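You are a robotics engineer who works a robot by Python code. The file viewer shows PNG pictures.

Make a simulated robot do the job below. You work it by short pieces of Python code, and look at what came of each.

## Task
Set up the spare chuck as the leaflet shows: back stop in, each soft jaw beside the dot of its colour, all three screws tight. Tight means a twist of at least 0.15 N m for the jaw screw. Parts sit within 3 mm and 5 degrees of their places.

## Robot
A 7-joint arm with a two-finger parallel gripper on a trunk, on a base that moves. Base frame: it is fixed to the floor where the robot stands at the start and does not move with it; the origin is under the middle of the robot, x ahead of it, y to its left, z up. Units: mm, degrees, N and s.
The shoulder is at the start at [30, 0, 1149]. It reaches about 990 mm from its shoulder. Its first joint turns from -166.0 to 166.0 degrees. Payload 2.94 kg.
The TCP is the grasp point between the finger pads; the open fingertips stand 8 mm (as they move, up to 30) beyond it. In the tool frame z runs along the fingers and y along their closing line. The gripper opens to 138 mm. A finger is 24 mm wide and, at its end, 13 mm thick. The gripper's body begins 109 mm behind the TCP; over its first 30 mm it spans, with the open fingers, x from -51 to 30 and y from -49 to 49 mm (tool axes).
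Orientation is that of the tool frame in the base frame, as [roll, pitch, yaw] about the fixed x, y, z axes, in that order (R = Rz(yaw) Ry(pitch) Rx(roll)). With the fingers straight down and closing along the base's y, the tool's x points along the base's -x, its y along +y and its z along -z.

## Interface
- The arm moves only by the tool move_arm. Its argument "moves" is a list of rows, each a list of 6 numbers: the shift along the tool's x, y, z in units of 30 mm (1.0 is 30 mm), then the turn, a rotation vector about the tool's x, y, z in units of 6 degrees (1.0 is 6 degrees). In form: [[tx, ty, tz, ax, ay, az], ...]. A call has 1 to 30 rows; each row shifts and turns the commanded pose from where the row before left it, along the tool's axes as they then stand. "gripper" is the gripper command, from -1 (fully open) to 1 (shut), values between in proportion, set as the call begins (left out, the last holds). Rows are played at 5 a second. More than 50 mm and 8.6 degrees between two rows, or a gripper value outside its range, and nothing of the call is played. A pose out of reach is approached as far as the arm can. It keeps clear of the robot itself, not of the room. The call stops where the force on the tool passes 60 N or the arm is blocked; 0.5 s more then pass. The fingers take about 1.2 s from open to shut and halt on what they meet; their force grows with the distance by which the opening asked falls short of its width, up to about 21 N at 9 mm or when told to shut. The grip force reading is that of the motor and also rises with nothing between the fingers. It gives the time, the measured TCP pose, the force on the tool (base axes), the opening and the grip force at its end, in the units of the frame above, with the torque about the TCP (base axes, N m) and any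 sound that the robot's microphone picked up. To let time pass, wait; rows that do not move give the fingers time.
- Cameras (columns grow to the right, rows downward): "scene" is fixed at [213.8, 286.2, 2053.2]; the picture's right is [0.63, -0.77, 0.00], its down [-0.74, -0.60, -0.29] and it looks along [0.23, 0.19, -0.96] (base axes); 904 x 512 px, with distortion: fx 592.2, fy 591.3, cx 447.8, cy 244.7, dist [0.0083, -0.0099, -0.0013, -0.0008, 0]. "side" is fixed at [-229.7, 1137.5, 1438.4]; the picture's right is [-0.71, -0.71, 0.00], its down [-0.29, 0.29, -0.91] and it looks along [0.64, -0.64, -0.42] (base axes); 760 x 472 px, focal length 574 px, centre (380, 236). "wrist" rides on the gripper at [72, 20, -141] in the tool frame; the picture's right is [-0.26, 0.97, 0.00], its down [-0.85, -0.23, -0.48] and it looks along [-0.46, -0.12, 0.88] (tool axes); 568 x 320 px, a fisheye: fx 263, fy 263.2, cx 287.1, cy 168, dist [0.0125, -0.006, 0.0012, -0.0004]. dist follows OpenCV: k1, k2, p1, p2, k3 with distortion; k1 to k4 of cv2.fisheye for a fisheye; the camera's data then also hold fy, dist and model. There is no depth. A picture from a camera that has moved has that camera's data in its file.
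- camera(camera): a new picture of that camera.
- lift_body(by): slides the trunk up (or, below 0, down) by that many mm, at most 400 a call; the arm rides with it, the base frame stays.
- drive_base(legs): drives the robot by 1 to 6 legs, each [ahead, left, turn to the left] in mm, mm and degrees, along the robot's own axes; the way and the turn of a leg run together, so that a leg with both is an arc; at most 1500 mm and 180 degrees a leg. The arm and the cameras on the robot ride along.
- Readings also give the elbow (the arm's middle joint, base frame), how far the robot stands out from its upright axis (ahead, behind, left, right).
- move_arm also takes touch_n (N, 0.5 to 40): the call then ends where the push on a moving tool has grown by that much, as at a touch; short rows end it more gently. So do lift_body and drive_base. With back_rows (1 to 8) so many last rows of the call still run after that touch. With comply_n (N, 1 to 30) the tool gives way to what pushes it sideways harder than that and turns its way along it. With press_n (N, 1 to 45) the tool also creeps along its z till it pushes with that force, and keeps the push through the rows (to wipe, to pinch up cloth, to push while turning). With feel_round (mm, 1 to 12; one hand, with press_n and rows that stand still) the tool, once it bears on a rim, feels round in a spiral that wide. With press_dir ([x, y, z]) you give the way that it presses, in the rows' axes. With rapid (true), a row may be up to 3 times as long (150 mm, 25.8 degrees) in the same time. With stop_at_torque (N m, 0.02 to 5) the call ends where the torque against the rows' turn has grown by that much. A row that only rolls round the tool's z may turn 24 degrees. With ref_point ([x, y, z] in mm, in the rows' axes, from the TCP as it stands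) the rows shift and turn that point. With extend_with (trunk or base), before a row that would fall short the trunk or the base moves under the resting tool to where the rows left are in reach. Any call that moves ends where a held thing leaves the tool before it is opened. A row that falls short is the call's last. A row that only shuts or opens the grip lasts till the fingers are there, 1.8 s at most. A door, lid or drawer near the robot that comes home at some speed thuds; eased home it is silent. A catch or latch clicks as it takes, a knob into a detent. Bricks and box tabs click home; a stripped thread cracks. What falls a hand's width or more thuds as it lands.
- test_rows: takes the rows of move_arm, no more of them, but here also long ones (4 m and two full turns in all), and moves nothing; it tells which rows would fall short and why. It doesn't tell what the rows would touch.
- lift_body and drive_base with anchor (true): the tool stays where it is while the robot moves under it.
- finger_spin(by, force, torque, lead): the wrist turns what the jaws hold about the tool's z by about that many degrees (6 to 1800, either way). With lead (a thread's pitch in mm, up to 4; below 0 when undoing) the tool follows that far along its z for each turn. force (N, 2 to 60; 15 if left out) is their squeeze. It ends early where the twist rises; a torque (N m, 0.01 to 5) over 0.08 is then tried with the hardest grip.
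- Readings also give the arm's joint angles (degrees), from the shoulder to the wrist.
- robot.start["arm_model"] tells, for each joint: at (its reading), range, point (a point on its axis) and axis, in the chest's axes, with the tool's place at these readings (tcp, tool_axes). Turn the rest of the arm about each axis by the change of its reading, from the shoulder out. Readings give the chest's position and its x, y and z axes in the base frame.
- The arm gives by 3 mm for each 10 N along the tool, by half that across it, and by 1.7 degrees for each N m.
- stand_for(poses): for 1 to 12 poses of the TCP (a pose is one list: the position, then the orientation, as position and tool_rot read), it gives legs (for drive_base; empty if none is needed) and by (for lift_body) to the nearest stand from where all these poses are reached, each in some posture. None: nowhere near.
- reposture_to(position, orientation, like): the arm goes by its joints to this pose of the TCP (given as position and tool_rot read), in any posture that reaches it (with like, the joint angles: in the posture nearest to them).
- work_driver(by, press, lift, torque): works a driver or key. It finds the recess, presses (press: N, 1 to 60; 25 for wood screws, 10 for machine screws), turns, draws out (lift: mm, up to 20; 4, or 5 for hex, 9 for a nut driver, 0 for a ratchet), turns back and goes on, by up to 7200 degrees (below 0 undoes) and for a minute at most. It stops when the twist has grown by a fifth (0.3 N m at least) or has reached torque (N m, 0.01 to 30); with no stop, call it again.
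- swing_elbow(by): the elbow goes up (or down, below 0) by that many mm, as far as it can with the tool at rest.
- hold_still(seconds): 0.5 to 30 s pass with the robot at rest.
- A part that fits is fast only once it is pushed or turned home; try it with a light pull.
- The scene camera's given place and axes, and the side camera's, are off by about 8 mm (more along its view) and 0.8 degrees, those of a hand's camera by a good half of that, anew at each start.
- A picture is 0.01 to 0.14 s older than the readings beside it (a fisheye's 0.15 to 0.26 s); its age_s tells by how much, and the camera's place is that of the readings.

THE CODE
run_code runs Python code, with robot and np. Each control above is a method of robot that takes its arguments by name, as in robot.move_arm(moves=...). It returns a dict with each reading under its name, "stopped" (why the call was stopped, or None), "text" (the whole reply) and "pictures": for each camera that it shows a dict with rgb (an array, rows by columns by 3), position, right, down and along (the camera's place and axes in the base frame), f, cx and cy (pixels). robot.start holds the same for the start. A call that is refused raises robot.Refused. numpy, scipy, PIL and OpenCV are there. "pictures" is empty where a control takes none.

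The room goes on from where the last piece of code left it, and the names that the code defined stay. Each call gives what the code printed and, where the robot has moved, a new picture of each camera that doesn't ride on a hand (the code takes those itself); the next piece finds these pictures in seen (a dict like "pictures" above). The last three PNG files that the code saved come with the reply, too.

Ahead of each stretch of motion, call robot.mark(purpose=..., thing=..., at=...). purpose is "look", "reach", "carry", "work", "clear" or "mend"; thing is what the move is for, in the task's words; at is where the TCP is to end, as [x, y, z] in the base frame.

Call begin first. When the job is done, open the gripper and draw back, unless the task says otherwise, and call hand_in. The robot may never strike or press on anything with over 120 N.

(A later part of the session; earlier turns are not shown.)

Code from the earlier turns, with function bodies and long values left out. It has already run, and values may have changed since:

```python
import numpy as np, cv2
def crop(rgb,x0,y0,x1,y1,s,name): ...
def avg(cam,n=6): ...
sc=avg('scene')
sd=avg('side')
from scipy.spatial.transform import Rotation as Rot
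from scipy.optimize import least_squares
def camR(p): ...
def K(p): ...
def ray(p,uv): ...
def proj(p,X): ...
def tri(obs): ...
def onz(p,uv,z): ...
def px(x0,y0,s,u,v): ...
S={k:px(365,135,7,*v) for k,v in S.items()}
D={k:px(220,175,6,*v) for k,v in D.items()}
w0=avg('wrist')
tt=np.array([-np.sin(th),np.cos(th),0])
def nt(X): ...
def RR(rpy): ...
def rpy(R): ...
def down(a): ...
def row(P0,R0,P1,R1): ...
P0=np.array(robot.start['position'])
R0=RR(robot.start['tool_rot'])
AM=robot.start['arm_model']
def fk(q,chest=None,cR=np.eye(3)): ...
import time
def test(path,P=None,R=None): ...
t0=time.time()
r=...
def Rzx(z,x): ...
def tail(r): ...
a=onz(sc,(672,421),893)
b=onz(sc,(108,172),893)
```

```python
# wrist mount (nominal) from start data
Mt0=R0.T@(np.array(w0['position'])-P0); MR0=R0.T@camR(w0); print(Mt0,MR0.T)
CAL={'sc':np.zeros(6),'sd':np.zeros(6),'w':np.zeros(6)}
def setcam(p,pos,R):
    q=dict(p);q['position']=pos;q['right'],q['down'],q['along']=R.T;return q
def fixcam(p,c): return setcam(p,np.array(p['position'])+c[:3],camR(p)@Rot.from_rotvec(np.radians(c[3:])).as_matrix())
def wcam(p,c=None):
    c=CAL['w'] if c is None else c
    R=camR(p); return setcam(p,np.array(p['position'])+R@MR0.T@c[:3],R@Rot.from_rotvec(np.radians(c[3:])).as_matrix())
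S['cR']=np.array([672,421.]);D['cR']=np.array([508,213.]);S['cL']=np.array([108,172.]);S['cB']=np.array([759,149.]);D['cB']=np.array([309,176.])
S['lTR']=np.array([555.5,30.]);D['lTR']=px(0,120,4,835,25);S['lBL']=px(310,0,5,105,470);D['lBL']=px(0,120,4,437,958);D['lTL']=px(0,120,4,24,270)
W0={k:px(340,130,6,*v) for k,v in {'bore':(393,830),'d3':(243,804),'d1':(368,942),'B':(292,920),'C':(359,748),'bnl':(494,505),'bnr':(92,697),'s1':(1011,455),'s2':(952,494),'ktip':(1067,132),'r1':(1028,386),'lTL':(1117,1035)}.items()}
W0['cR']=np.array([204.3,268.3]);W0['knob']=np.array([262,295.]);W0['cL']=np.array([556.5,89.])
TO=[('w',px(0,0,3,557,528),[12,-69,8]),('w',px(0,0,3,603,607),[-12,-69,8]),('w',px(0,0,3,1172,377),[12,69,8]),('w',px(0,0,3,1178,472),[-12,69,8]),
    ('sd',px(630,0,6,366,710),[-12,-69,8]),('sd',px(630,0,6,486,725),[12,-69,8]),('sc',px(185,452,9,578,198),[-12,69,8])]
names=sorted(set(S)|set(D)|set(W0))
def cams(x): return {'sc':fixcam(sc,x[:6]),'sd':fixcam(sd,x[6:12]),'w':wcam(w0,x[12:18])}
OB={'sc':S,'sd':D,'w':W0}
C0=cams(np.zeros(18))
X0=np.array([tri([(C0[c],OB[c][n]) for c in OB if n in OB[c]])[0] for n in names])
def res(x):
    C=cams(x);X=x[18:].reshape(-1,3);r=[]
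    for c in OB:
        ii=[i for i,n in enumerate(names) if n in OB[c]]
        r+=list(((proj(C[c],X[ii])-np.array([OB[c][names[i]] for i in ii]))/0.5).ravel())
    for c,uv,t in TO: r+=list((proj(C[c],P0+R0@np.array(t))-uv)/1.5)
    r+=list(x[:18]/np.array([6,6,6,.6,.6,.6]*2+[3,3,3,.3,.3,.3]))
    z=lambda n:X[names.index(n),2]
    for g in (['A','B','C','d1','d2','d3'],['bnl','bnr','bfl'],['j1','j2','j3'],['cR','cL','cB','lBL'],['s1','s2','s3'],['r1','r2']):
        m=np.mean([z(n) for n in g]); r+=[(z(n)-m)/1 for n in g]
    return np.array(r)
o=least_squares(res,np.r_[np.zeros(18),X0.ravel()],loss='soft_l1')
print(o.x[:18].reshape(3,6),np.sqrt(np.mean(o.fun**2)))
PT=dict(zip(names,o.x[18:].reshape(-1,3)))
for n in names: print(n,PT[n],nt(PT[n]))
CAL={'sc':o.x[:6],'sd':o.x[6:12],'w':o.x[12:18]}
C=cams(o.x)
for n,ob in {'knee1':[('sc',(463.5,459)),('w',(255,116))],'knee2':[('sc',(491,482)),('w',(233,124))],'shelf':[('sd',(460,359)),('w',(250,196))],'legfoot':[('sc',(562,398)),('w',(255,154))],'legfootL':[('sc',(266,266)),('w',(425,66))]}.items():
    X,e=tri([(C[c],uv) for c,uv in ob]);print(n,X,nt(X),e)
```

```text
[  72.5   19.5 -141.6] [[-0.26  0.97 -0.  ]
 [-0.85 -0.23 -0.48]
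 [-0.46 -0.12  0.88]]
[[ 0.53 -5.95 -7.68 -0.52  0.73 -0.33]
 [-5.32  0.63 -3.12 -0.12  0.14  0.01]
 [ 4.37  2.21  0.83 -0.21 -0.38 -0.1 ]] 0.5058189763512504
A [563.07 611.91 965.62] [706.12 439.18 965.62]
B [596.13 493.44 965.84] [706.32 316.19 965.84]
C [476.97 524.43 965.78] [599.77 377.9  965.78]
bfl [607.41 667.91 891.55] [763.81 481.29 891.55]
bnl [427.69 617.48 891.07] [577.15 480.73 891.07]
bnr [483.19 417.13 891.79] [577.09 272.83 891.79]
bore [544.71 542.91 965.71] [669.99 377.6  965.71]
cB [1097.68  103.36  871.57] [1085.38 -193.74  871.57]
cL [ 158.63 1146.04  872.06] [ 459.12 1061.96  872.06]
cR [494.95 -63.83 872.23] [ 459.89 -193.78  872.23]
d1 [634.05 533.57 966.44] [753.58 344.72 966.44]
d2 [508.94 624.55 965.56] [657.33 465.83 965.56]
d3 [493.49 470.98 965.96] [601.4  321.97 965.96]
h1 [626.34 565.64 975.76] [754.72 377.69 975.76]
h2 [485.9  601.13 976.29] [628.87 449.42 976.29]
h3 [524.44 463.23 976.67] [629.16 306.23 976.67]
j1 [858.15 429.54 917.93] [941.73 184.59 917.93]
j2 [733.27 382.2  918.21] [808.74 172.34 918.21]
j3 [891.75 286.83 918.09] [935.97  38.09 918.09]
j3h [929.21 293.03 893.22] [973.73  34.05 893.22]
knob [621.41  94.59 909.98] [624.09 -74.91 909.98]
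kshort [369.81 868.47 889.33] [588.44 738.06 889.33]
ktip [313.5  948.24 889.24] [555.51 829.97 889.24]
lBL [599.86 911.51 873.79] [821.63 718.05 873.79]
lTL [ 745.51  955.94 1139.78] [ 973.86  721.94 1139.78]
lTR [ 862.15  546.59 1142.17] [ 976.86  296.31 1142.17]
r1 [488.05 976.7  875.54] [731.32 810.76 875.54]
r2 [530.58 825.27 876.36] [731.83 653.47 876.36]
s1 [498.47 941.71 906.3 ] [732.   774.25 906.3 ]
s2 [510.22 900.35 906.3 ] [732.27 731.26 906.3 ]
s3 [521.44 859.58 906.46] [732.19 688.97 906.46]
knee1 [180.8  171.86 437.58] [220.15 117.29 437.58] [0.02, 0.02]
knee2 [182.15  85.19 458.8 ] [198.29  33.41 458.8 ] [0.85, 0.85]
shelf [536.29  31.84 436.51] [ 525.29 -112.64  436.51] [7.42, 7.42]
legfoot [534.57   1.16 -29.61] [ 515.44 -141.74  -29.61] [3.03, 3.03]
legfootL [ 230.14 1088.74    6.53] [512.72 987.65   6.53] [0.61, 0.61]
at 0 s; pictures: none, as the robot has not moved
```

```python
robot.mark(purpose='reach',thing='back stop',at=[181,538,1263])
last=robot.drive_base(legs=[[179,184,0]])
print(last['text']); print(nt(last['chest position']))
for n,p in last['pictures'].items(): print(n,p['position'])
```

```text
time_s: 2.8
position: [181.5, 536.7, 1262.5]
tool_rot: [-179.9, -0.1, -180.0]
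ft_force: [0.2, 0.7, -0.4]
ft_torque: [-0.05, 0.01, 0.0]
gripper_width: 138.1
finger_force: 0.0
joint angles: [13.8, -43.9, 61.0, 96.2, 38.9, 104.9, 50.2]
elbow: [-15.7, 270.5, 1422.6]
trunk travel left (down, up): [-369.0, 85.0]
robot x, y, heading: [179.0, 182.4, 0.0]
stands out: [283.0, 283.0, 448.0, 283.0]
chest position: [181.9, 184.5, 1148.6]
chest axes: [[1.0, 0.0, -0.0007], [0.0, 1.0, -0.0009], [0.0007, 0.0009, 1.0]]
[ 224.59  129.18 1148.6 ]
at 3 s; pictures: scene, side
```

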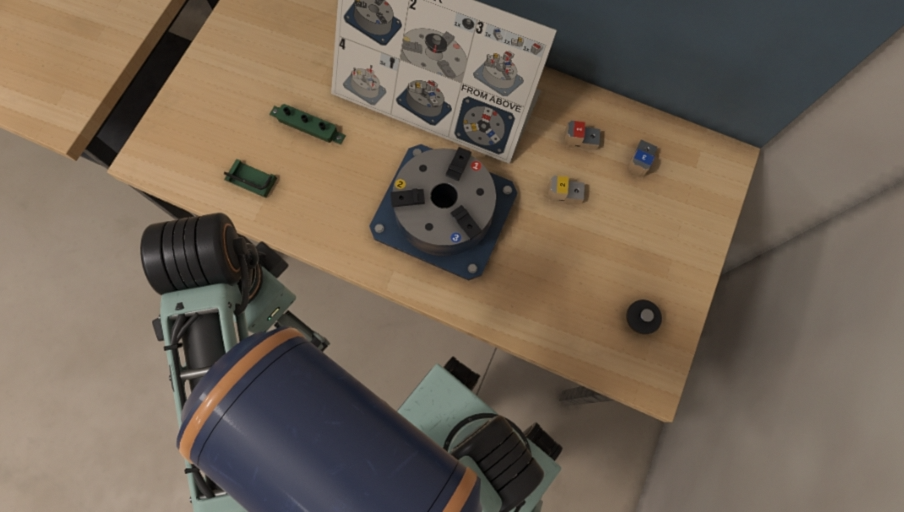

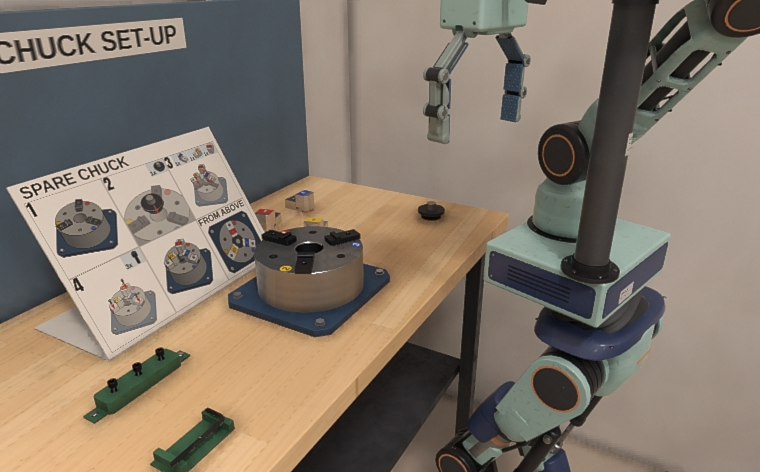

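```python
SC=fixcam(sc,CAL['sc']);SD=fixcam(sd,CAL['sd'])
VIEWS={'w0':dict(w0,P=P0,R=R0,width=138.1)}
def view(name,n=4):
    p=avg('wrist',n); p['P']=np.array(last['position']);p['R']=RR(last['tool_rot']);p['width']=last['gripper_width'];p['q']=last['joint angles'];VIEWS[name]=p
    crop(p['rgb'],0,0,568,320,3,'w.png'); return p
w1=view('w1')
print(w1['R'].T@(w1['position']-w1['P']))
sd1=avg('side',3); sc1=avg('scene',3)
ch=np.array(last['chest position'])
print('mast foot',onz(SD,(590,268),1010)-ch)
for uv in [(245,385),(185,460),(300,335),(478,475),(380,400),(215,487),(300,445)]:
    d=ray(SC,uv);o=SC['position'];print(uv,o+d*(107-o[0])/d[0]-ch, onz(SC,uv,1620)-ch)
```

```text
[  70.45   19.85 -142.11]
mast foot [ -85.67  148.   -138.6 ]
(245, 385) [-74.9  286.32 219.46] [-34.99 215.45 471.4 ]
(185, 460) [-74.9  192.9  539.67] [-95.41 211.47 471.4 ]
(300, 335) [  -74.9    783.16 -1662.65] [ 14.59 210.03 471.4 ]
(478, 475) [  -74.9   -336.15 -3415.04] [ 21.84  53.13 471.4 ]
(380, 400) [  -74.9    375.36 -2040.96] [ 16.88 136.25 471.4 ]
(215, 487) [-74.9  170.12 537.46] [-94.62 183.78 471.4 ]
(300, 445) [-74.9  189.21 264.01] [-39.73 158.58 471.4 ]
at 3 s; pictures: w.png
```

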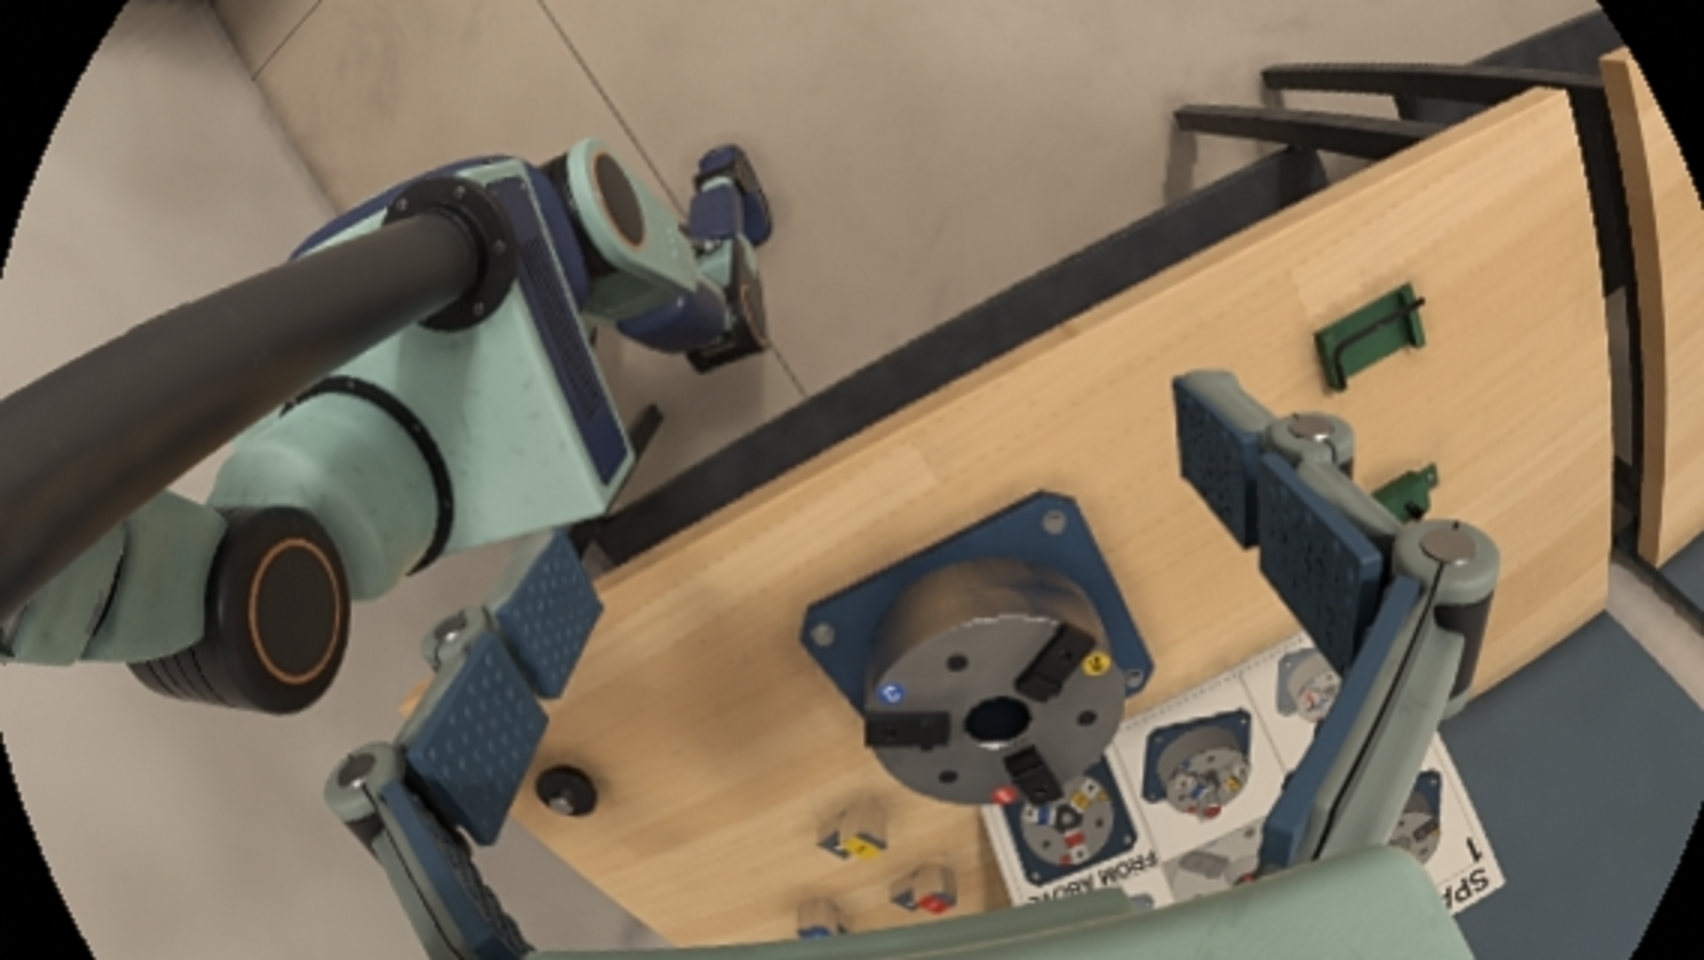

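```python
from scipy.optimize import minimize
AP=np.array(AM['point']);AA=np.array(AM['axis']);AA/=np.linalg.norm(AA,axis=1)[:,None];AT=np.array(AM['at']);LIM=np.array(AM['range'])
def fkb(Q):
    Q=np.atleast_2d(Q);n=len(Q);R=np.tile(np.eye(3),(n,1,1));t=np.zeros((n,3));pts=[]
    for i in range(7):
        pts.append(R@AP[i]+t)
        a=AA[i];Kx=np.array([[0,-a[2],a[1]],[a[2],0,-a[0]],[-a[1],a[0],0]]);an=np.radians(Q[:,i]-AT[i])[:,None,None]
        Ri=np.eye(3)+np.sin(an)*Kx+(1-np.cos(an))*(Kx@Kx)
        t=t+np.einsum('nij,nj->ni',R,AP[i]-Ri@AP[i]);R=R@Ri
    return R@np.array(AM['tcp'])+t,R@np.array(AM['tool_axes']).T,np.stack(pts,1)
def ik(P,R,q0,chest,wq=0.02):
    def f(q):
        p,T,_=fkb(q);return np.r_[p[0]+chest-P,300*Rot.from_matrix(R.T@T[0]).as_rotvec(),wq*(q-q0)]
    o=least_squares(f,np.clip(q0,LIM[:,0]+.1,LIM[:,1]-.1),bounds=(LIM[:,0],LIM[:,1]));return o.x,np.linalg.norm(o.fun[:6])
def segd(X,a,b):
    a=np.array(a,float);b=np.array(b,float);s=np.clip((X-a)@(b-a)/((b-a)@(b-a)),0,1);return np.linalg.norm(X-a-s[...,None]*(b-a),axis=-1)
HP=np.array([[0,0,-230],[0,0,-190],[-8,0,-140],[72,20,-150],[0,80,-65],[0,-80,-65],[0,78,-30],[0,-78,-30],[0,76,0],[0,-76,0],[0,50,-90],[0,-50,-90]]);HR=[50,52,58,32,18,18,18,18,16,16,18,18]
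def clear(Q):
    P,T,pts=fkb(Q);e=pts[:,3];w=pts[:,5];s=pts[:,1];f=pts[:,4]
    X=np.stack([s+(e-s)*.45,s+(e-s)*.7,e,f,f+(w-f)*.25,f+(w-f)*.5,f+(w-f)*.75,w],1);r=np.array([48,48,62,38,36,36,36,58]+HR)
    H=P[:,None]+np.einsum('nij,kj->nki',T,HP);X=np.concatenate([X,H],1)
    d=np.minimum(segd(X,(-78,143,-140),(-78,143,400))-28,segd(X,(-48,65,430),(-48,205,430))-70)-r
    d2=segd(X[:,7:],(30,0,-140),(30,0,0))-78-r[7:]
    d3=np.min([np.linalg.norm(X[:,9:]-(s+(e-s)*k)[:,None],axis=2)-48-r[9:] for k in(.3,.5,.7,.9)],0)
    d4=(X+ch)@tt+470-r-60
    return np.minimum(np.minimum(d.min(1),d2.min(1)),np.minimum(d3.min(1),d4.min(1))),P,T
qs=np.array(last['joint angles'])
G=np.array([621,95,1020.]);qg,e=ik(G,down(180),np.array([12,10,0,75,0,95,-12.]),ch);print(qg,e,clear(qs)[0],clear(qg)[0])
def path(v,n=16):
    W=np.vstack([qs,v.reshape(-1,7),qg]);return np.vstack([W[i]+np.linspace(0,1,n)[:,None]*(W[i+1]-W[i]) for i in range(len(W)-1)]),W
def cost(v,full=False):
    Q,W=path(v);c,P,T=clear(Q);need=np.minimum(25,c[0]+np.linalg.norm(Q-qs,axis=1)*.7)
    dev=max(segd(P[i*16:i*16+16],P[i*16],P[i*16+15]).max() for i in range(len(W)-1))
    L=np.linalg.norm(np.diff(W,axis=0),axis=1).sum();LP=np.linalg.norm(np.diff(P,axis=0),axis=1).sum()
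    pen=np.sum(np.maximum(need-c,0)**2)+max(dev-170,0)**2
    return (L,LP,pen,dev) if full else L+.15*LP+pen
rng=np.random.default_rng(0);sol=[]
for k in (1,1,1,1,1,1,1,1,2,2,2,2,2,2):
    v=np.array([-50,-45,40,60,0,90,0.])+rng.normal(0,25,(k,7));v=np.clip(v,LIM[:,0]+4,LIM[:,1]-4)
    o=minimize(cost,v.ravel(),method='L-BFGS-B',bounds=[(a+4,b-4) for a,b in LIM]*k,options={'maxiter':80})
    sol.append((o.fun,o.x))
for f,v in sorted(sol,key=lambda a:a[0])[:8]: print(round(f),np.array(cost(v,True)),v.reshape(-1,7),fkb(v.reshape(-1,7))[0],fkb(v.reshape(-1,7))[1][:,:,2])
```

```text
[ 12.26  15.03  -0.1  114.32   0.04  50.65 -12.38] 0.008805159219235586 [-7.07] [107.52]
659 [ 362.46 1736.33   35.66  170.14] [[-27.4  -80.    25.05  59.91   6.36  99.26  41.39]
 [-51.99   4.59 -86.74  72.26  11.99 109.42   2.69]] [[-280.33   67.81  412.82]
 [ 357.26 -139.87  226.15]] [[ 0.74  0.66  0.11]
 [ 0.03  0.12 -0.99]]
686 [ 379.86 1829.67   31.3   123.15] [[-17.8  -79.68  29.17  59.71   6.72 106.18  30.59]
 [-50.63   4.57 -91.6   39.91   6.25 109.74   3.11]] [[-265.36  130.08  370.24]
 [ 347.81 -195.19  413.95]] [[ 0.86  0.5  -0.02]
 [ 0.4  -0.3  -0.86]]
1266 [ 555.56 2933.9   269.89  172.71] [[ -52.67  -48.63   48.43   49.66    1.51   46.68   50.49]
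 [-127.8   -19.08 -114.84   43.8   -23.38  -13.82  -74.16]] [[-420.14   92.89  655.68]
 [ 575.05 -105.05  774.39]] [[-0.29  0.86  0.41]
 [ 0.65 -0.01  0.76]]
8879 [ 375.74 1172.38 8327.11  170.74] [[110.95 114.    62.29 137.66  34.23  95.22  47.72]
 [ 95.85  69.88  49.26 121.14  26.81  93.82  20.75]] [[180.33 -85.35  78.51]
 [265.78 -49.47 -38.49]] [[-0.27  0.23  0.94]
 [-0.    0.92  0.39]]
9128 [ 387.12 1158.61 8567.57  171.64] [[123.54 114.    81.02 123.84 -13.26  98.    40.7 ]] [[180.26 -53.75 -78.17]] [[-0.17  0.97  0.18]]
9215 [ 345.87 1171.28 8693.06  174.21] [[ 96.48 114.    53.24 115.98  10.26 102.1   54.1 ]] [[216.64 -13.18 -84.67]] [[-0.33  0.54  0.78]]
12189 [  366.8   1494.1  11598.32   175.57] [[  5.2  114.   -29.25 139.52 -65.22 111.    51.16]] [[ 110.49 -279.63  -60.55]] [[ 0.33 -0.51  0.79]]
12192 [  367.02  1496.82 11600.17   176.21] [[  5.31 114.   -29.66 139.26 -65.03 111.    51.76]] [[ 110.49 -279.84  -59.34]] [[ 0.33 -0.5   0.8 ]]
at 3 s; pictures: none, as the robot has not moved
```

```python
from scipy.interpolate import CubicSpline
def spath(v,n=60):
    W=np.vstack([qs,v.reshape(-1,7),qg]);return CubicSpline(np.linspace(0,1,len(W)),W,bc_type='natural')(np.linspace(0,1,n))
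def cost2(v,full=False):
    Q=spath(v);c,P,T=clear(Q);need=np.minimum(25,c[0]+np.linalg.norm(Q-qs,axis=1)*.5)
    dq=np.linalg.norm(np.diff(Q,axis=0),axis=1);dp=np.linalg.norm(np.diff(P,axis=0),axis=1)
    L=np.sqrt(59*(dq**2).sum());LP=np.sqrt(59*(dp**2).sum())
    pen=np.sum(np.maximum(need-c,0)**2)+np.sum(np.maximum(LIM[:,0]+8-Q,0)**2)+np.sum(np.maximum(Q-LIM[:,1]+8,0)**2)
    return (dq.sum(),dp.sum(),pen) if full else L+.25*LP+pen*.3
sol2=[]
inits=[sorted(sol,key=lambda a:a[0])[0][1],np.array([[0,-55,55,45,20,70,40],[-15,-40,-25,35,10,70,10.]]).ravel(),np.array([[-50,-60,60,80,40,100,40],[-70,-45,-60,70,10,100,10.]]).ravel(),np.array([[-60,-60,50,100,40,100,40],[-110,-50,-70,90,60,90,10.]]).ravel()]
for v in inits:
    Q,_=path(v,21);v0=Q[np.linspace(0,len(Q)-1,7).round().astype(int)[1:-1]]
    o=minimize(cost2,v0.ravel(),method='L-BFGS-B',options={'maxiter':250,'maxfun':20000});sol2.append((o.fun,o.x))
    V=o.x.reshape(-1,7);print(round(o.fun),np.array(cost2(o.x,True)));print(np.c_[V,fkb(V)[0],fkb(V)[1][:,:,2]])
Pc=np.array(last['position']);Rc=RR(last['tool_rot'])
def orth(R): u,s,vt=np.linalg.svd(R);return u@vt
for f,v in sol2:
    P,T,_=fkb(spath(v,25));print(test([(P[i]+ch,orth(T[i])) for i in range(1,25)],Pc,Rc)['text'][:300])
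```

```text
639 [ 346.45 1071.76   60.22]
[[ -25.98  -68.26   38.15  104.6    36.64  107.19   57.55 -160.42  215.44  140.24    0.25    0.29   -0.92]
 [ -57.42  -76.27    1.5   118.55   27.42  107.03   27.29  -82.82   54.34  183.37   -0.13    0.59   -0.8 ]
 [ -59.46  -57.86  -40.13  123.83   12.89  107.15   13.57   93.93   22.48  134.73   -0.42    0.57   -0.7 ]
 [ -46.65   -1.49  -69.21  119.38   12.58  101.88    5.25  217.95  -15.9    22.28   -0.5     0.46   -0.73]
 [ -17.67   11.21  -36.12  114.13    9.36   79.52   -3.77  325.7   -57.6   -65.5    -0.34    0.17   -0.92]]
741 [ 323.93 1426.89   95.51]
[[ 13.65 -53.03  49.72  72.03  25.8   93.07  45.53  24.19 408.35 302.47   0.68   0.3   -0.67]
 [  9.57 -45.9   27.23  57.44  28.68  82.64  42.47  48.63 330.49 532.02   0.79   0.56  -0.25]
 [-29.68 -39.53 -10.8   75.97  30.32  90.44  42.52 158.15 137.47 471.9    0.43   0.77  -0.46]
 [-45.62 -32.39 -48.17  98.19  25.66  92.4   23.47 301.53  27.96 255.34   0.16   0.76  -0.64]
 [-42.35   3.   -63.54 104.14  18.65  81.81   5.62 395.99 -47.36  38.46  -0.01   0.29  -0.96]]
644 [ 346.04 1054.47   83.58]
[[ -22.74  -66.85   41.49  104.31   37.01  107.34   58.48 -155.48  230.19  127.88    0.25    0.23   -0.94]
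 [ -52.99  -76.19   15.81  116.56   26.81  106.69   32.61 -115.51   80.18  159.9     0.07    0.5    -0.86]
 [ -65.    -67.43  -19.59  124.74   11.55  106.98    9.2    38.58   30.66  139.38   -0.27    0.46   -0.85]
 [ -55.4   -30.03  -62.76  124.64    6.12   98.21    2.88  185.1     1.12   41.14   -0.43    0.52   -0.74]
 [ -37.08    9.37  -55.75  116.26    8.58   78.3    -5.06  318.06  -61.3   -56.9    -0.31    0.12   -0.94]]
644 [ 344.49 1052.05   85.97]
[[ -22.04  -66.61   41.95  104.1    36.96  107.34   58.82 -153.66  233.18  127.1     0.26    0.22   -0.94]
 [ -51.65  -76.07   17.71  115.87   27.48  106.66   34.92 -122.45   86.56  158.46    0.1     0.49   -0.87]
 [ -64.7   -69.13  -16.41  124.44   12.47  106.95   10.32   26.95   31.55  143.36   -0.24    0.47   -0.85]
 [ -54.71  -35.64  -58.87  125.21    5.13   98.01    3.58  178.62    2.74   49.44   -0.4     0.53   -0.75]
 [ -39.79    6.73  -58.52  117.08    8.28   78.21   -4.79  314.4   -60.12  -50.17   -0.29    0.15   -0.95]]
every row is in reach
every row is in reach
every row is in reach
every row is in reach
at 3 s; pictures: scene, side
```

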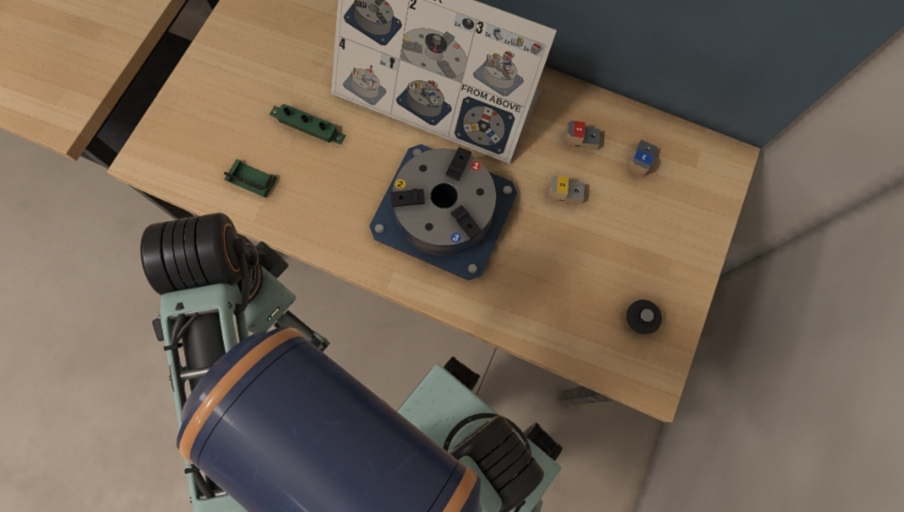

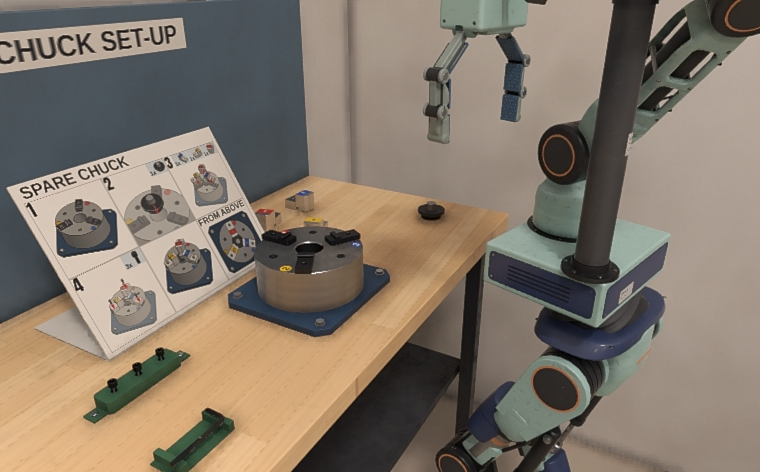

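```python
def gw(w): return float(np.clip(1-w/69.,-1,1))
def ang(Ra,Rb): return np.degrees(np.linalg.norm(Rot.from_matrix(Ra.T@Rb).as_rotvec()))
def resample(P,T,n):
    d=np.array([max(np.linalg.norm(P[i+1]-P[i])/50,ang(T[i],T[i+1])/8.6) for i in range(len(P)-1)]);s=np.r_[0,np.cumsum(d)]
    w=np.ones(n);w[0]=w[-1]=.5
    idx=np.searchsorted(s,np.cumsum(w)/w.sum()*s[-1]-1e-9).clip(0,len(P)-1);return [(P[i],T[i]) for i in idx]
P,T,_=fkb(spath(sol2[0][1],1500));P=P+ch;T=np.array([orth(t) for t in T])
pa=resample(P,T,25)
print(test(pa+[([621,95,925],down(180)),([545,543,1060],down(200)),([858,430,935],down(304-90)),([858,430,935],down(304)),([892,287,935],down(190))],Pc,Rc)['text'])
pa=resample(P,T,30);pa[-1]=(G,down(180))
r=test(pa,Pc,Rc);print(r['text'])
def rows_of(pa,P,R):
    rows=[]
    for Pn,Rn in pa: rows.append(row(P,R,Pn,Rn));P=np.array(Pn,float);R=Rn
    return rows
rows=rows_of(pa,Pc,Rc);a=np.array(rows);print(np.linalg.norm(a[:,:3],axis=1).max()*30,np.linalg.norm(a[:,3:],axis=1).max()*6)
if 'every' in r['text']:
    robot.mark(purpose='reach',thing='back stop',at=list(G))
    last=robot.move_arm(moves=rows,gripper=gw(50));print(last['text'])
    w2=view('w2');print(w2['R'].T@(w2['position']-w2['P']))
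```

```text
would fall short: row 27, 28, 29, 30 (row 27: joint 1 at its end (1 is at the shoulder); short by 67.0 mm and 3.0 degrees; another posture of the arm reaches the last pose; with extend_with the robot looks for a place from which the rows are in reach)
every row is in reach
48.14318322304576 8.393308392885263
time_s: 9.3
position: [623.2, 94.3, 1021.0]
tool_rot: [179.9, -0.1, 179.9]
ft_force: [-0.9, 0.0, 0.9]
ft_torque: [-0.03, -0.01, 0.0]
gripper_width: 49.7
finger_force: 0.0
joint angles: [-107.1, -58.8, -87.5, 113.6, -60.1, 80.0, 38.8]
elbow: [334.1, -100.8, 1338.0]
joints allow a turn about the tool's z of: [170.0, -220.0]
trunk travel left (down, up): [-369.0, 85.0]
robot x, y, heading: [178.5, 185.2, -0.0]
stands out: [493.0, 283.0, 283.0, 361.0]
chest position: [180.2, 182.8, 1148.9]
chest axes: [[1.0, 0.0, 0.0002], [0.0, 1.0, -0.0001], [-0.0002, 0.0001, 1.0]]
[  74.38   18.72 -141.84]
at 9 s; pictures: scene, side, w.png
```

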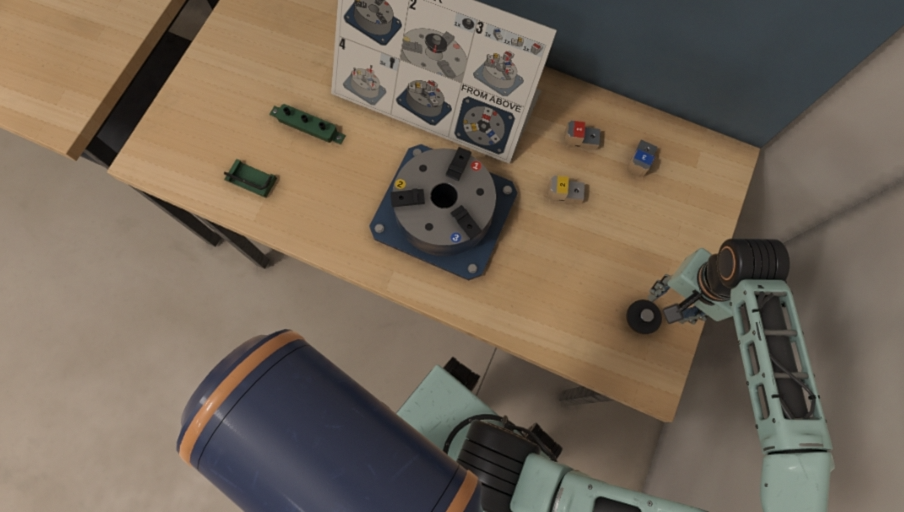

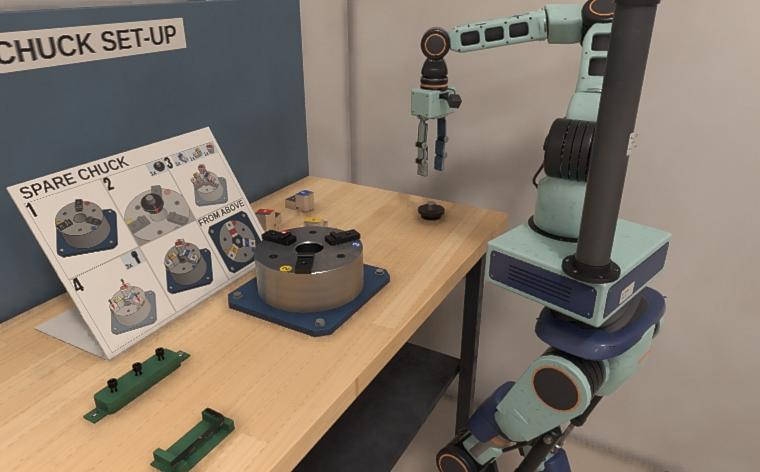

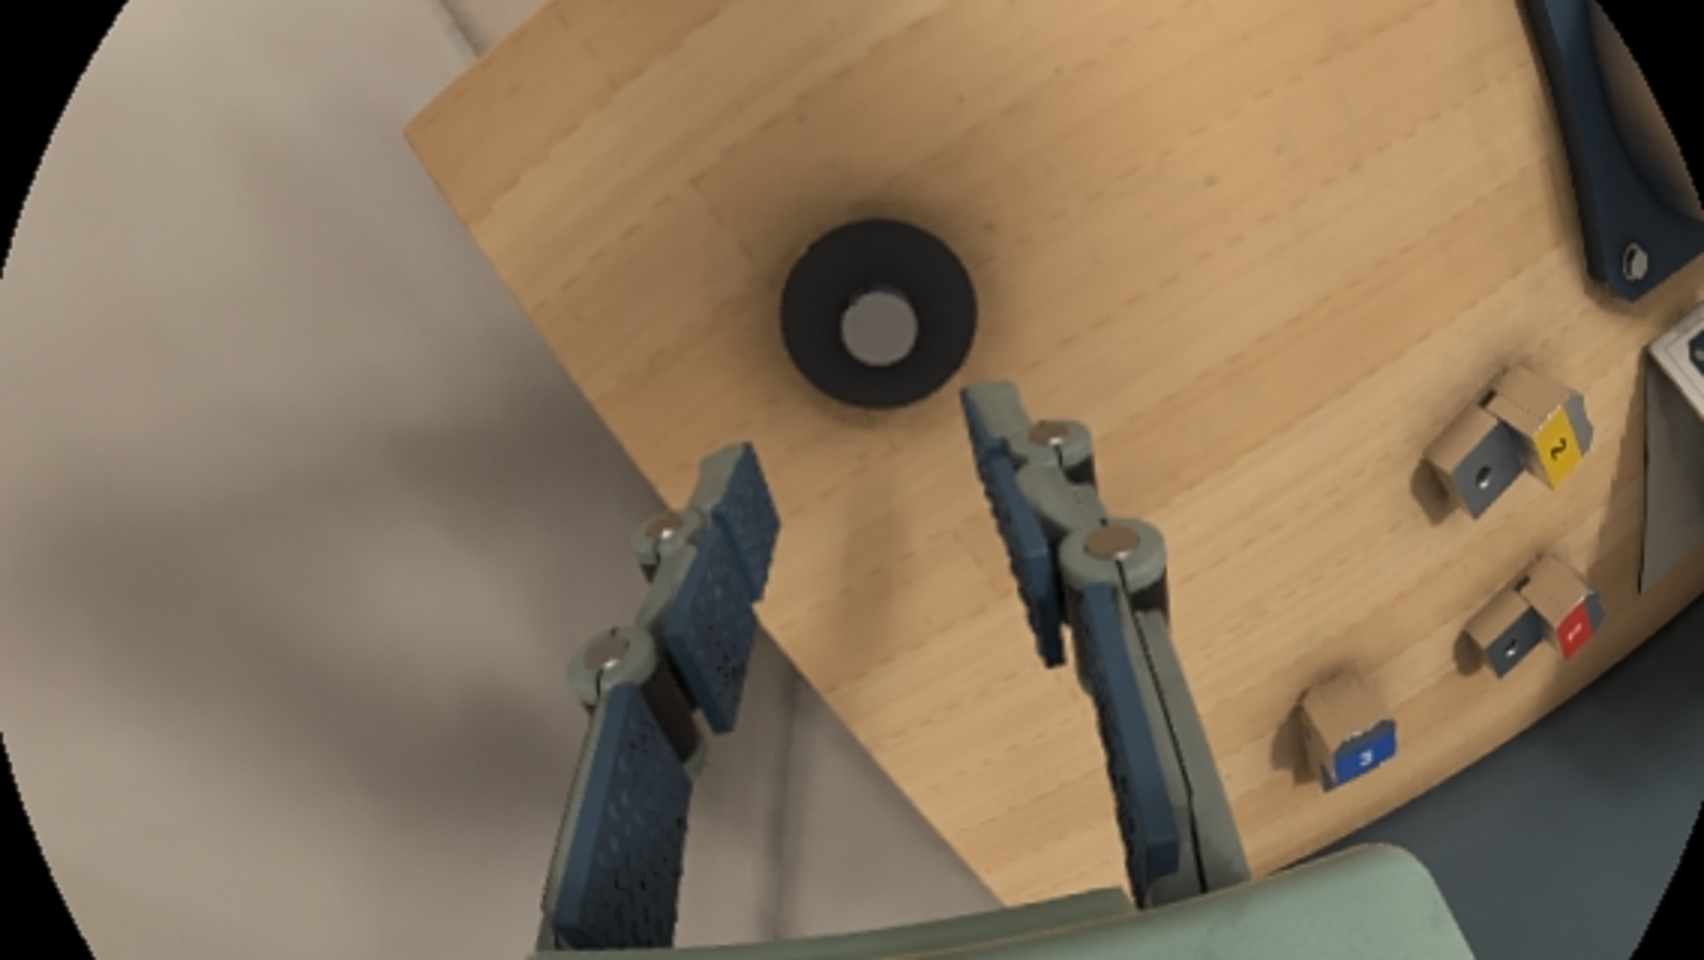

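```python
CMD=[G.copy(),down(180)]
print('fk',fk(last['joint angles'],[179.5,184,1149])[0], 'cam',w2['position'])
print([robot.camera(camera='wrist')['pictures']['wrist']['position'] for _ in range(2)])
sd2=avg('side',4);sc2=avg('scene',4)
crop(w1['rgb'],250,150,400,320,7,'a.png')
crop(w2['rgb'],410,70,568,270,6,'b.png')
crop(sd2['rgb'],390,130,470,230,10,'c.png')
```

```text
fk [ 622.21   95.25 1020.97] cam [ 549.1  112.9 1163. ]
[array([ 549.1,  112.9, 1163. ]), array([ 549.1,  112.9, 1163. ])]
at 9 s; pictures: a.png, b.png, c.png
```

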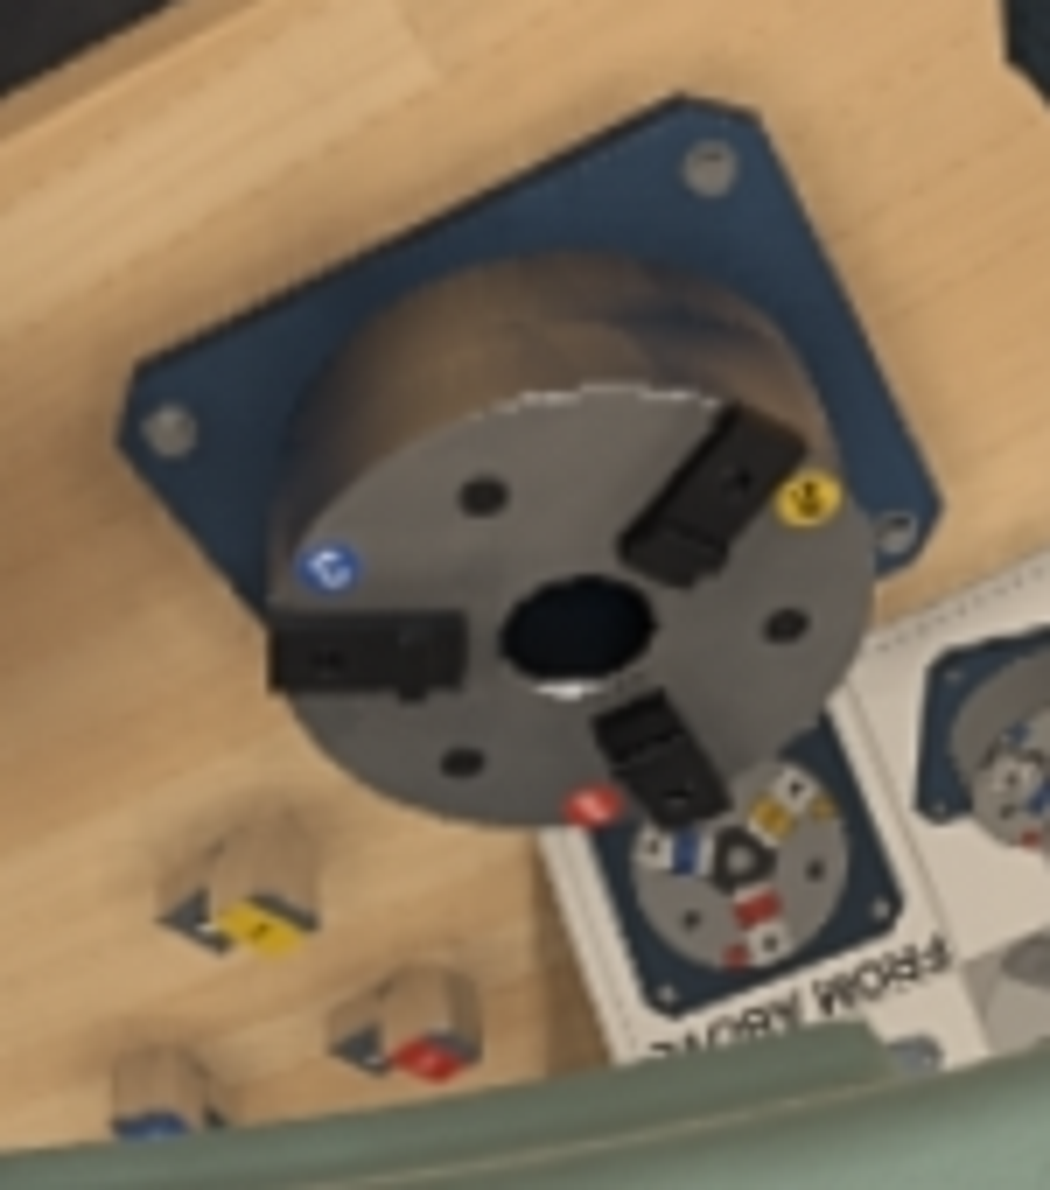

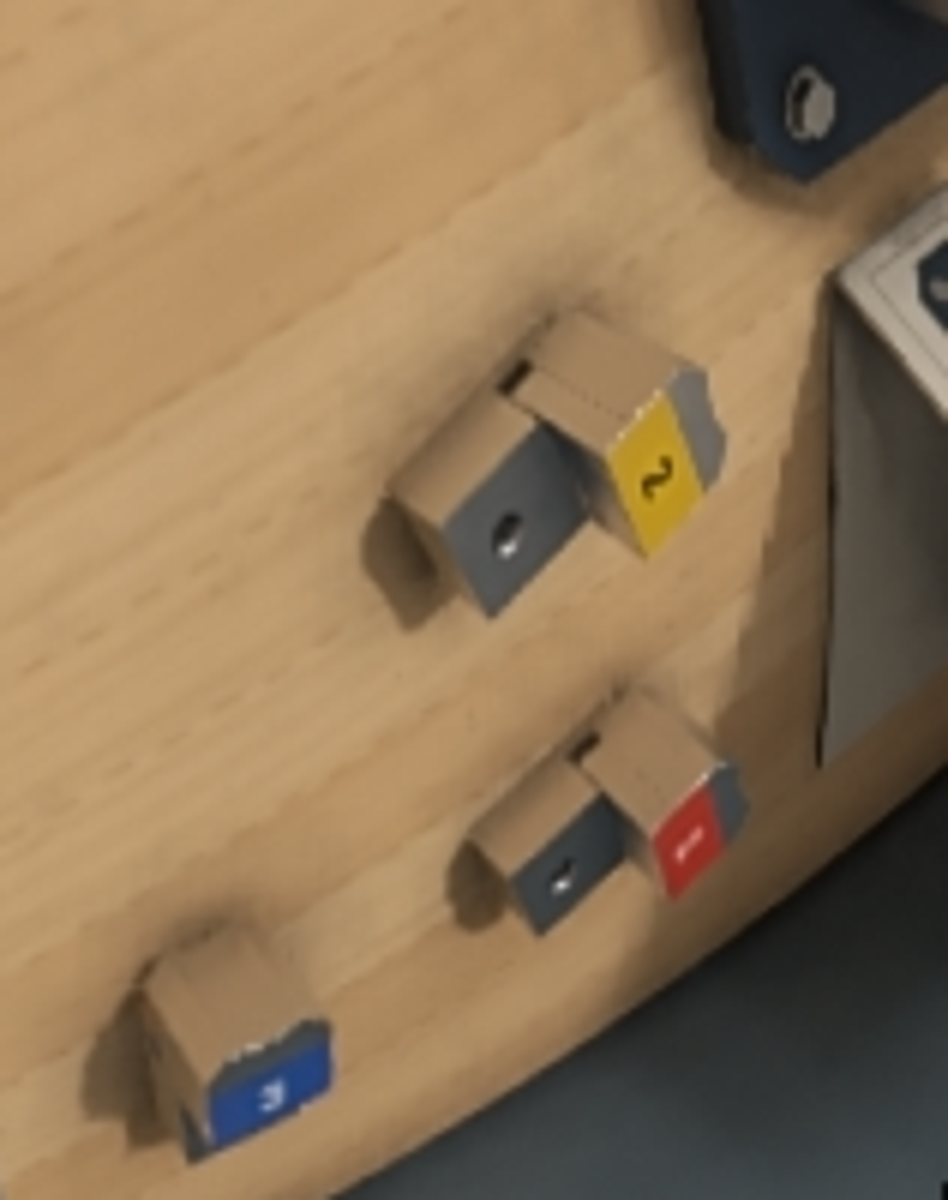

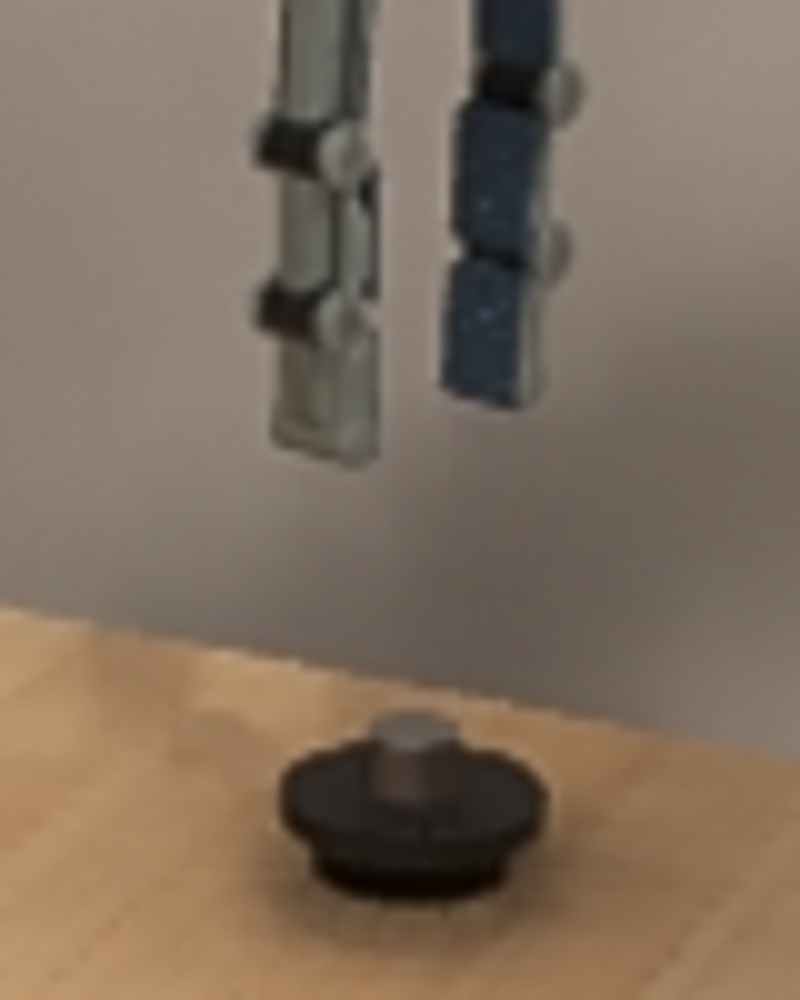

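```python
Mt0=np.array([72.2,19.6,-141.4]); MR0=orth(MR0)
def rv(v): return Rot.from_rotvec(np.radians(v)).as_matrix()
def toolpose(p):
    Rc_=camR(p)@MR0.T; Pc_=np.array(p['position'])-Rc_@Mt0
    return (Pc_+p['P'])/2, orth(Rc_+p['R'])
def wcamP(P,R,c=None):
    c=CAL['w'] if c is None else c
    return setcam(w0,P+R@(Mt0+c[:3]),R@MR0@rv(c[3:]))
OB={'sc':S,'sd':D,'w0':W0}
OB['w1']={k:px(250,150,7,*v) for k,v in {'d3':(330,567),'d1':(593,805),'d2':(808,498),'A':(786,626),'B':(461,763),'C':(483,497),'bnl':(711,172),'bnr':(169,436),'bfl':(897,537),'h2':(742,478),'h3':(328,660),'h1':(679,797),'j2':(262,931),'j1':(427,1059)}.items()}
OB['w1'].update({'knob':px(0,0,3,563,806),'ktip':px(0,0,3,1424,300),'r1':px(0,0,3,1430,474),'s1':px(0,0,3,1416,512)})
OB['w2']={k:px(410,70,6,*v) for k,v in {'j2':(657,477),'j1':(689,843),'j3':(272,1096),'j2h':(508,535),'j1h':(564,875),'bfr':(822,106),'lBR':(836,272)}.items()}
OB['w2'].update({'knob':px(0,0,3,880,328),'cR':px(0,0,3,402,131)})
S['j1h']=px(535,110,9,522,232);S['j2h']=px(535,110,9,375,723);S['bfr']=px(365,135,7,999,382);S['lBR']=px(365,135,7,1017,199)
TOB=[(('w0' if c=='w' else c),'w0',uv,t[:2],138) for c,uv,t in TO]
TOB+=[('w2','w2',px(0,0,3,750,441),[12,-24.9],50),('w2','w2',px(0,0,3,780,522),[-12,-24.9],50),('w2','w2',px(0,0,3,960,391),[12,24.9],50),
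      ('sd','w2',px(390,130,10,441,395),[-12,-24.9],50),('sd','w2',px(390,130,10,520,412),[12,-24.9],50),('sd','w2',px(390,130,10,272,450),[-12,37.5],50),('sd','w2',px(390,130,10,357,470),[12,37.5],50)]
GROUPS=[['A','B','C','d1','d2','d3'],['bnl','bnr','bfl','bfr'],['j1','j2','j3'],['j1h','j2h','j3h'],['h1','h2','h3'],['cR','cL','cB'],['s1','s2','s3'],['r1','r2']]
def BA(show=True):
    global PT,VP,SC,SD,TIP
    names=sorted(n for n in set().union(*[set(o) for o in OB.values()]) if sum(n in o for o in OB.values())>1)
    vs=[v for v in VIEWS if v in OB or any(t[1]==v for t in TOB)];tp={v:toolpose(VIEWS[v]) for v in vs};ws=sorted(set(t[4] for t in TOB))
    n0=18+6*len(vs)+len(ws)
    def un(x):
        VP={v:(tp[v][0]+x[18+6*i:21+6*i],tp[v][1]@rv(x[21+6*i:24+6*i])) for i,v in enumerate(vs)}
        C={'sc':fixcam(sc,x[:6]),'sd':fixcam(sd,x[6:12])};C.update({v:wcamP(*VP[v],x[12:18]) for v in vs})
        return VP,C,dict(zip(ws,x[n0-len(ws):n0])),x[n0:].reshape(-1,3)
    x0=np.r_[CAL['sc'],CAL['sd'],CAL['w'],np.zeros(6*len(vs)),[8 if w==138 else 28 for w in ws]]
    _,C,_,_=un(x0);X0=np.array([tri([(C[c],OB[c][n]) for c in OB if n in OB[c]])[0] for n in names])
    II={c:[i for i,n in enumerate(names) if n in OB[c]] for c in OB};UV={c:np.array([OB[c][names[i]] for i in II[c]]) for c in OB}
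    def res(x):
        VP,C,tip,X=un(x);r=[((proj(C[c],X[II[c]])-UV[c])/0.35).ravel() for c in OB if II[c]]
        for c,v,uv,t,w in TOB: r.append((proj(C[c],VP[v][0]+VP[v][1]@np.r_[t,tip[w]])-uv)/0.7)
        r.append(x[:18]/np.array([6,6,6,.6,.6,.6]*2+[3,3,3,.3,.3,.3]));r.append(x[18:18+6*len(vs)]/np.tile([.8,.8,.6,.1,.1,.1],len(vs)));r.append([(tip[138]-8)/1])
        for g in GROUPS:
            z=np.array([X[names.index(n),2] for n in g if n in names]);r.append((z-z.mean())/.4)
        return np.concatenate(r)
    o=least_squares(res,np.r_[x0,X0.ravel()],loss='soft_l1',x_scale='jac')
    VP,C,TIP,X=un(o.x);PT=dict(zip(names,X));CAL.update({'sc':o.x[:6],'sd':o.x[6:12],'w':o.x[12:18]});SC=C['sc'];SD=C['sd']
    sg=np.sqrt(np.diag(np.linalg.inv(o.jac.T@o.jac)))
    print(o.x[:18+6*len(vs)].reshape(-1,6),'sig w',sg[12:18],'rms',np.sqrt(np.mean(o.fun**2)),TIP)
    for c in OB:
        if II[c]:
            e=np.linalg.norm(proj(C[c],X[II[c]])-UV[c],axis=1);print(c,round(e.mean(),2),[(names[i],round(k,1)) for i,k in zip(II[c],e) if k>.8])
    if show:
        for i,n in enumerate(names): print(n,PT[n],nt(PT[n])[:2],sg[n0+3*i:n0+3*i+3])
BA()
W=wcamP(*VP['w2'])
for z in (892,895):
  print([onz(W,px(0,0,3,*uv),z) for uv in [(780,314),(978,314),(879,218),(879,409)]])
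print([onz(W,px(0,0,3,*uv),PT['knob'][2]) for uv in [(842,328),(918,328)]])
```

```text
[[ -0.14  -6.72 -15.37  -0.49   0.43  -0.38]
 [ -3.15  -9.99  -2.57  -0.19   0.01   0.17]
 [  4.76   1.24   0.13  -0.07  -0.16  -0.07]
 [  0.17   0.72   0.15   0.04  -0.1   -0.06]
 [ -0.28  -0.53   0.16  -0.04   0.     0.07]
 [  0.16   0.08  -0.24   0.02   0.1    0.03]] sig w [0.51 0.52 1.18 0.12 0.13 0.13] rms 0.6901804547532686 {50: np.float64(28.86662070760251), 138: np.float64(7.759895159864758)}
sc 0.2 []
sd 0.23 []
w0 0.41 [('knob', np.float64(1.0))]
w1 0.36 [('r1', np.float64(1.2)), ('s1', np.float64(0.9))]
w2 0.27 []
A [554.31 611.54 972.9 ] [697.58 441.16] [1.37 1.11 1.61]
B [587.   494.68 972.9 ] [697.85 319.82] [1.29 1.03 1.6 ]
C [469.58 525.14 972.86] [592.83 380.55] [1.14 0.98 1.59]
bfl [597.79 667.16 900.  ] [754.34 483.15] [1.59 1.26 1.68]
bfr [653.06 468.98 899.82] [754.64 277.4 ] [1.35 1.25 1.66]
bnl [420.54 617.46 899.69] [570.26 482.62] [1.26 1.18 1.65]
bnr [475.61 419.7  899.87] [570.48 277.33] [1.16 1.04 1.64]
bore [536.21 543.55 972.75] [661.96 380.48] [1.3  1.06 1.7 ]
cB [1082.79  111.27  876.42] [1073.14 -182.14] [2.55 1.79 1.9 ]
cL [ 153.53 1143.71  876.45] [ 453.59 1061.08] [2.07 3.06 1.91]
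cR [488.73 -55.19 876.52] [ 456.2  -183.79] [1.1  1.25 1.87]
d1 [624.3  534.65 973.16] [744.48 348.36] [1.41 1.1  1.62]
d2 [500.82 623.94 972.84] [649.35 467.41] [1.29 1.1  1.6 ]
d3 [485.71 472.66 972.84] [594.35 325.67] [1.13 0.97 1.57]
h1 [616.63 565.88 983.12] [745.43 380.51] [1.42 1.1  1.63]
h2 [477.82 601.35 983.18] [621.15 451.78] [1.32 1.18 1.63]
h3 [516.21 464.75 983.08] [621.64 309.89] [1.19 1.   1.6 ]
j1 [844.78 432.32 925.72] [929.59 190.83] [1.63 1.26 1.69]
j1h [864.06 405.1  902.43] [940.89 159.46] [1.85 1.42 1.86]
j2 [722.33 385.27 925.6 ] [799.02 178.22] [1.31 1.14 1.68]
j2h [741.88 357.83 902.28] [810.52 146.56] [1.45 1.25 1.83]
j3 [878.48 291.97 925.81] [924.56  46.59] [1.7  1.24 1.69]
j3h [914.16 298.41 902.21] [960.66  43.26] [1.92 1.4  1.84]
knob [612.72 101.7  916.22] [617.61 -65.74] [1.08 0.92 1.85]
kshort [362.77 864.65 899.2 ] [580.64 736.25] [1.61 1.59 1.98]
ktip [307.14 943.15 899.61] [548.02 826.77] [1.63 1.72 2.01]
lBL [588.12 907.16 885.91] [809.16 717.  ] [1.93 1.61 2.17]
lBR [708.03 504.04 884.33] [816.98 296.49] [1.88 1.96 2.29]
lTL [ 731.87  950.14 1146.21] [959.16 720.  ] [2.97 1.72 2.3 ]
lTR [ 848.99  546.85 1147.02] [964.25 300.07] [1.78 1.33 1.87]
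r1 [478.79 971.17 886.05] [720.91 807.9 ] [1.88 1.72 2.07]
r2 [521.25 822.2  886.3 ] [722.01 653.  ] [1.7  1.49 2.05]
s1 [489.24 936.62 915.99] [721.75 771.81] [1.79 1.64 2.01]
s2 [500.98 896.03 916.01] [722.21 729.56] [1.73 1.57 2.  ]
s3 [512.16 855.88 916.04] [722.26 687.88] [1.7  1.53 1.99]
[array([604.82,  67.87, 892.  ]), array([622.96, 135.17, 892.  ]), array([581.31, 110.16, 892.  ]), array([648.95,  92.13, 892.  ])]
[array([604.16,  68.39, 895.  ]), array([622.11, 134.94, 895.  ]), array([580.91, 110.21, 895.  ]), array([647.8 ,  92.38, 895.  ])]
[array([609.47,  89.9 , 916.22]), array([615.82, 113.48, 916.22])]
at 9 s; pictures: none, as the robot has not moved
```

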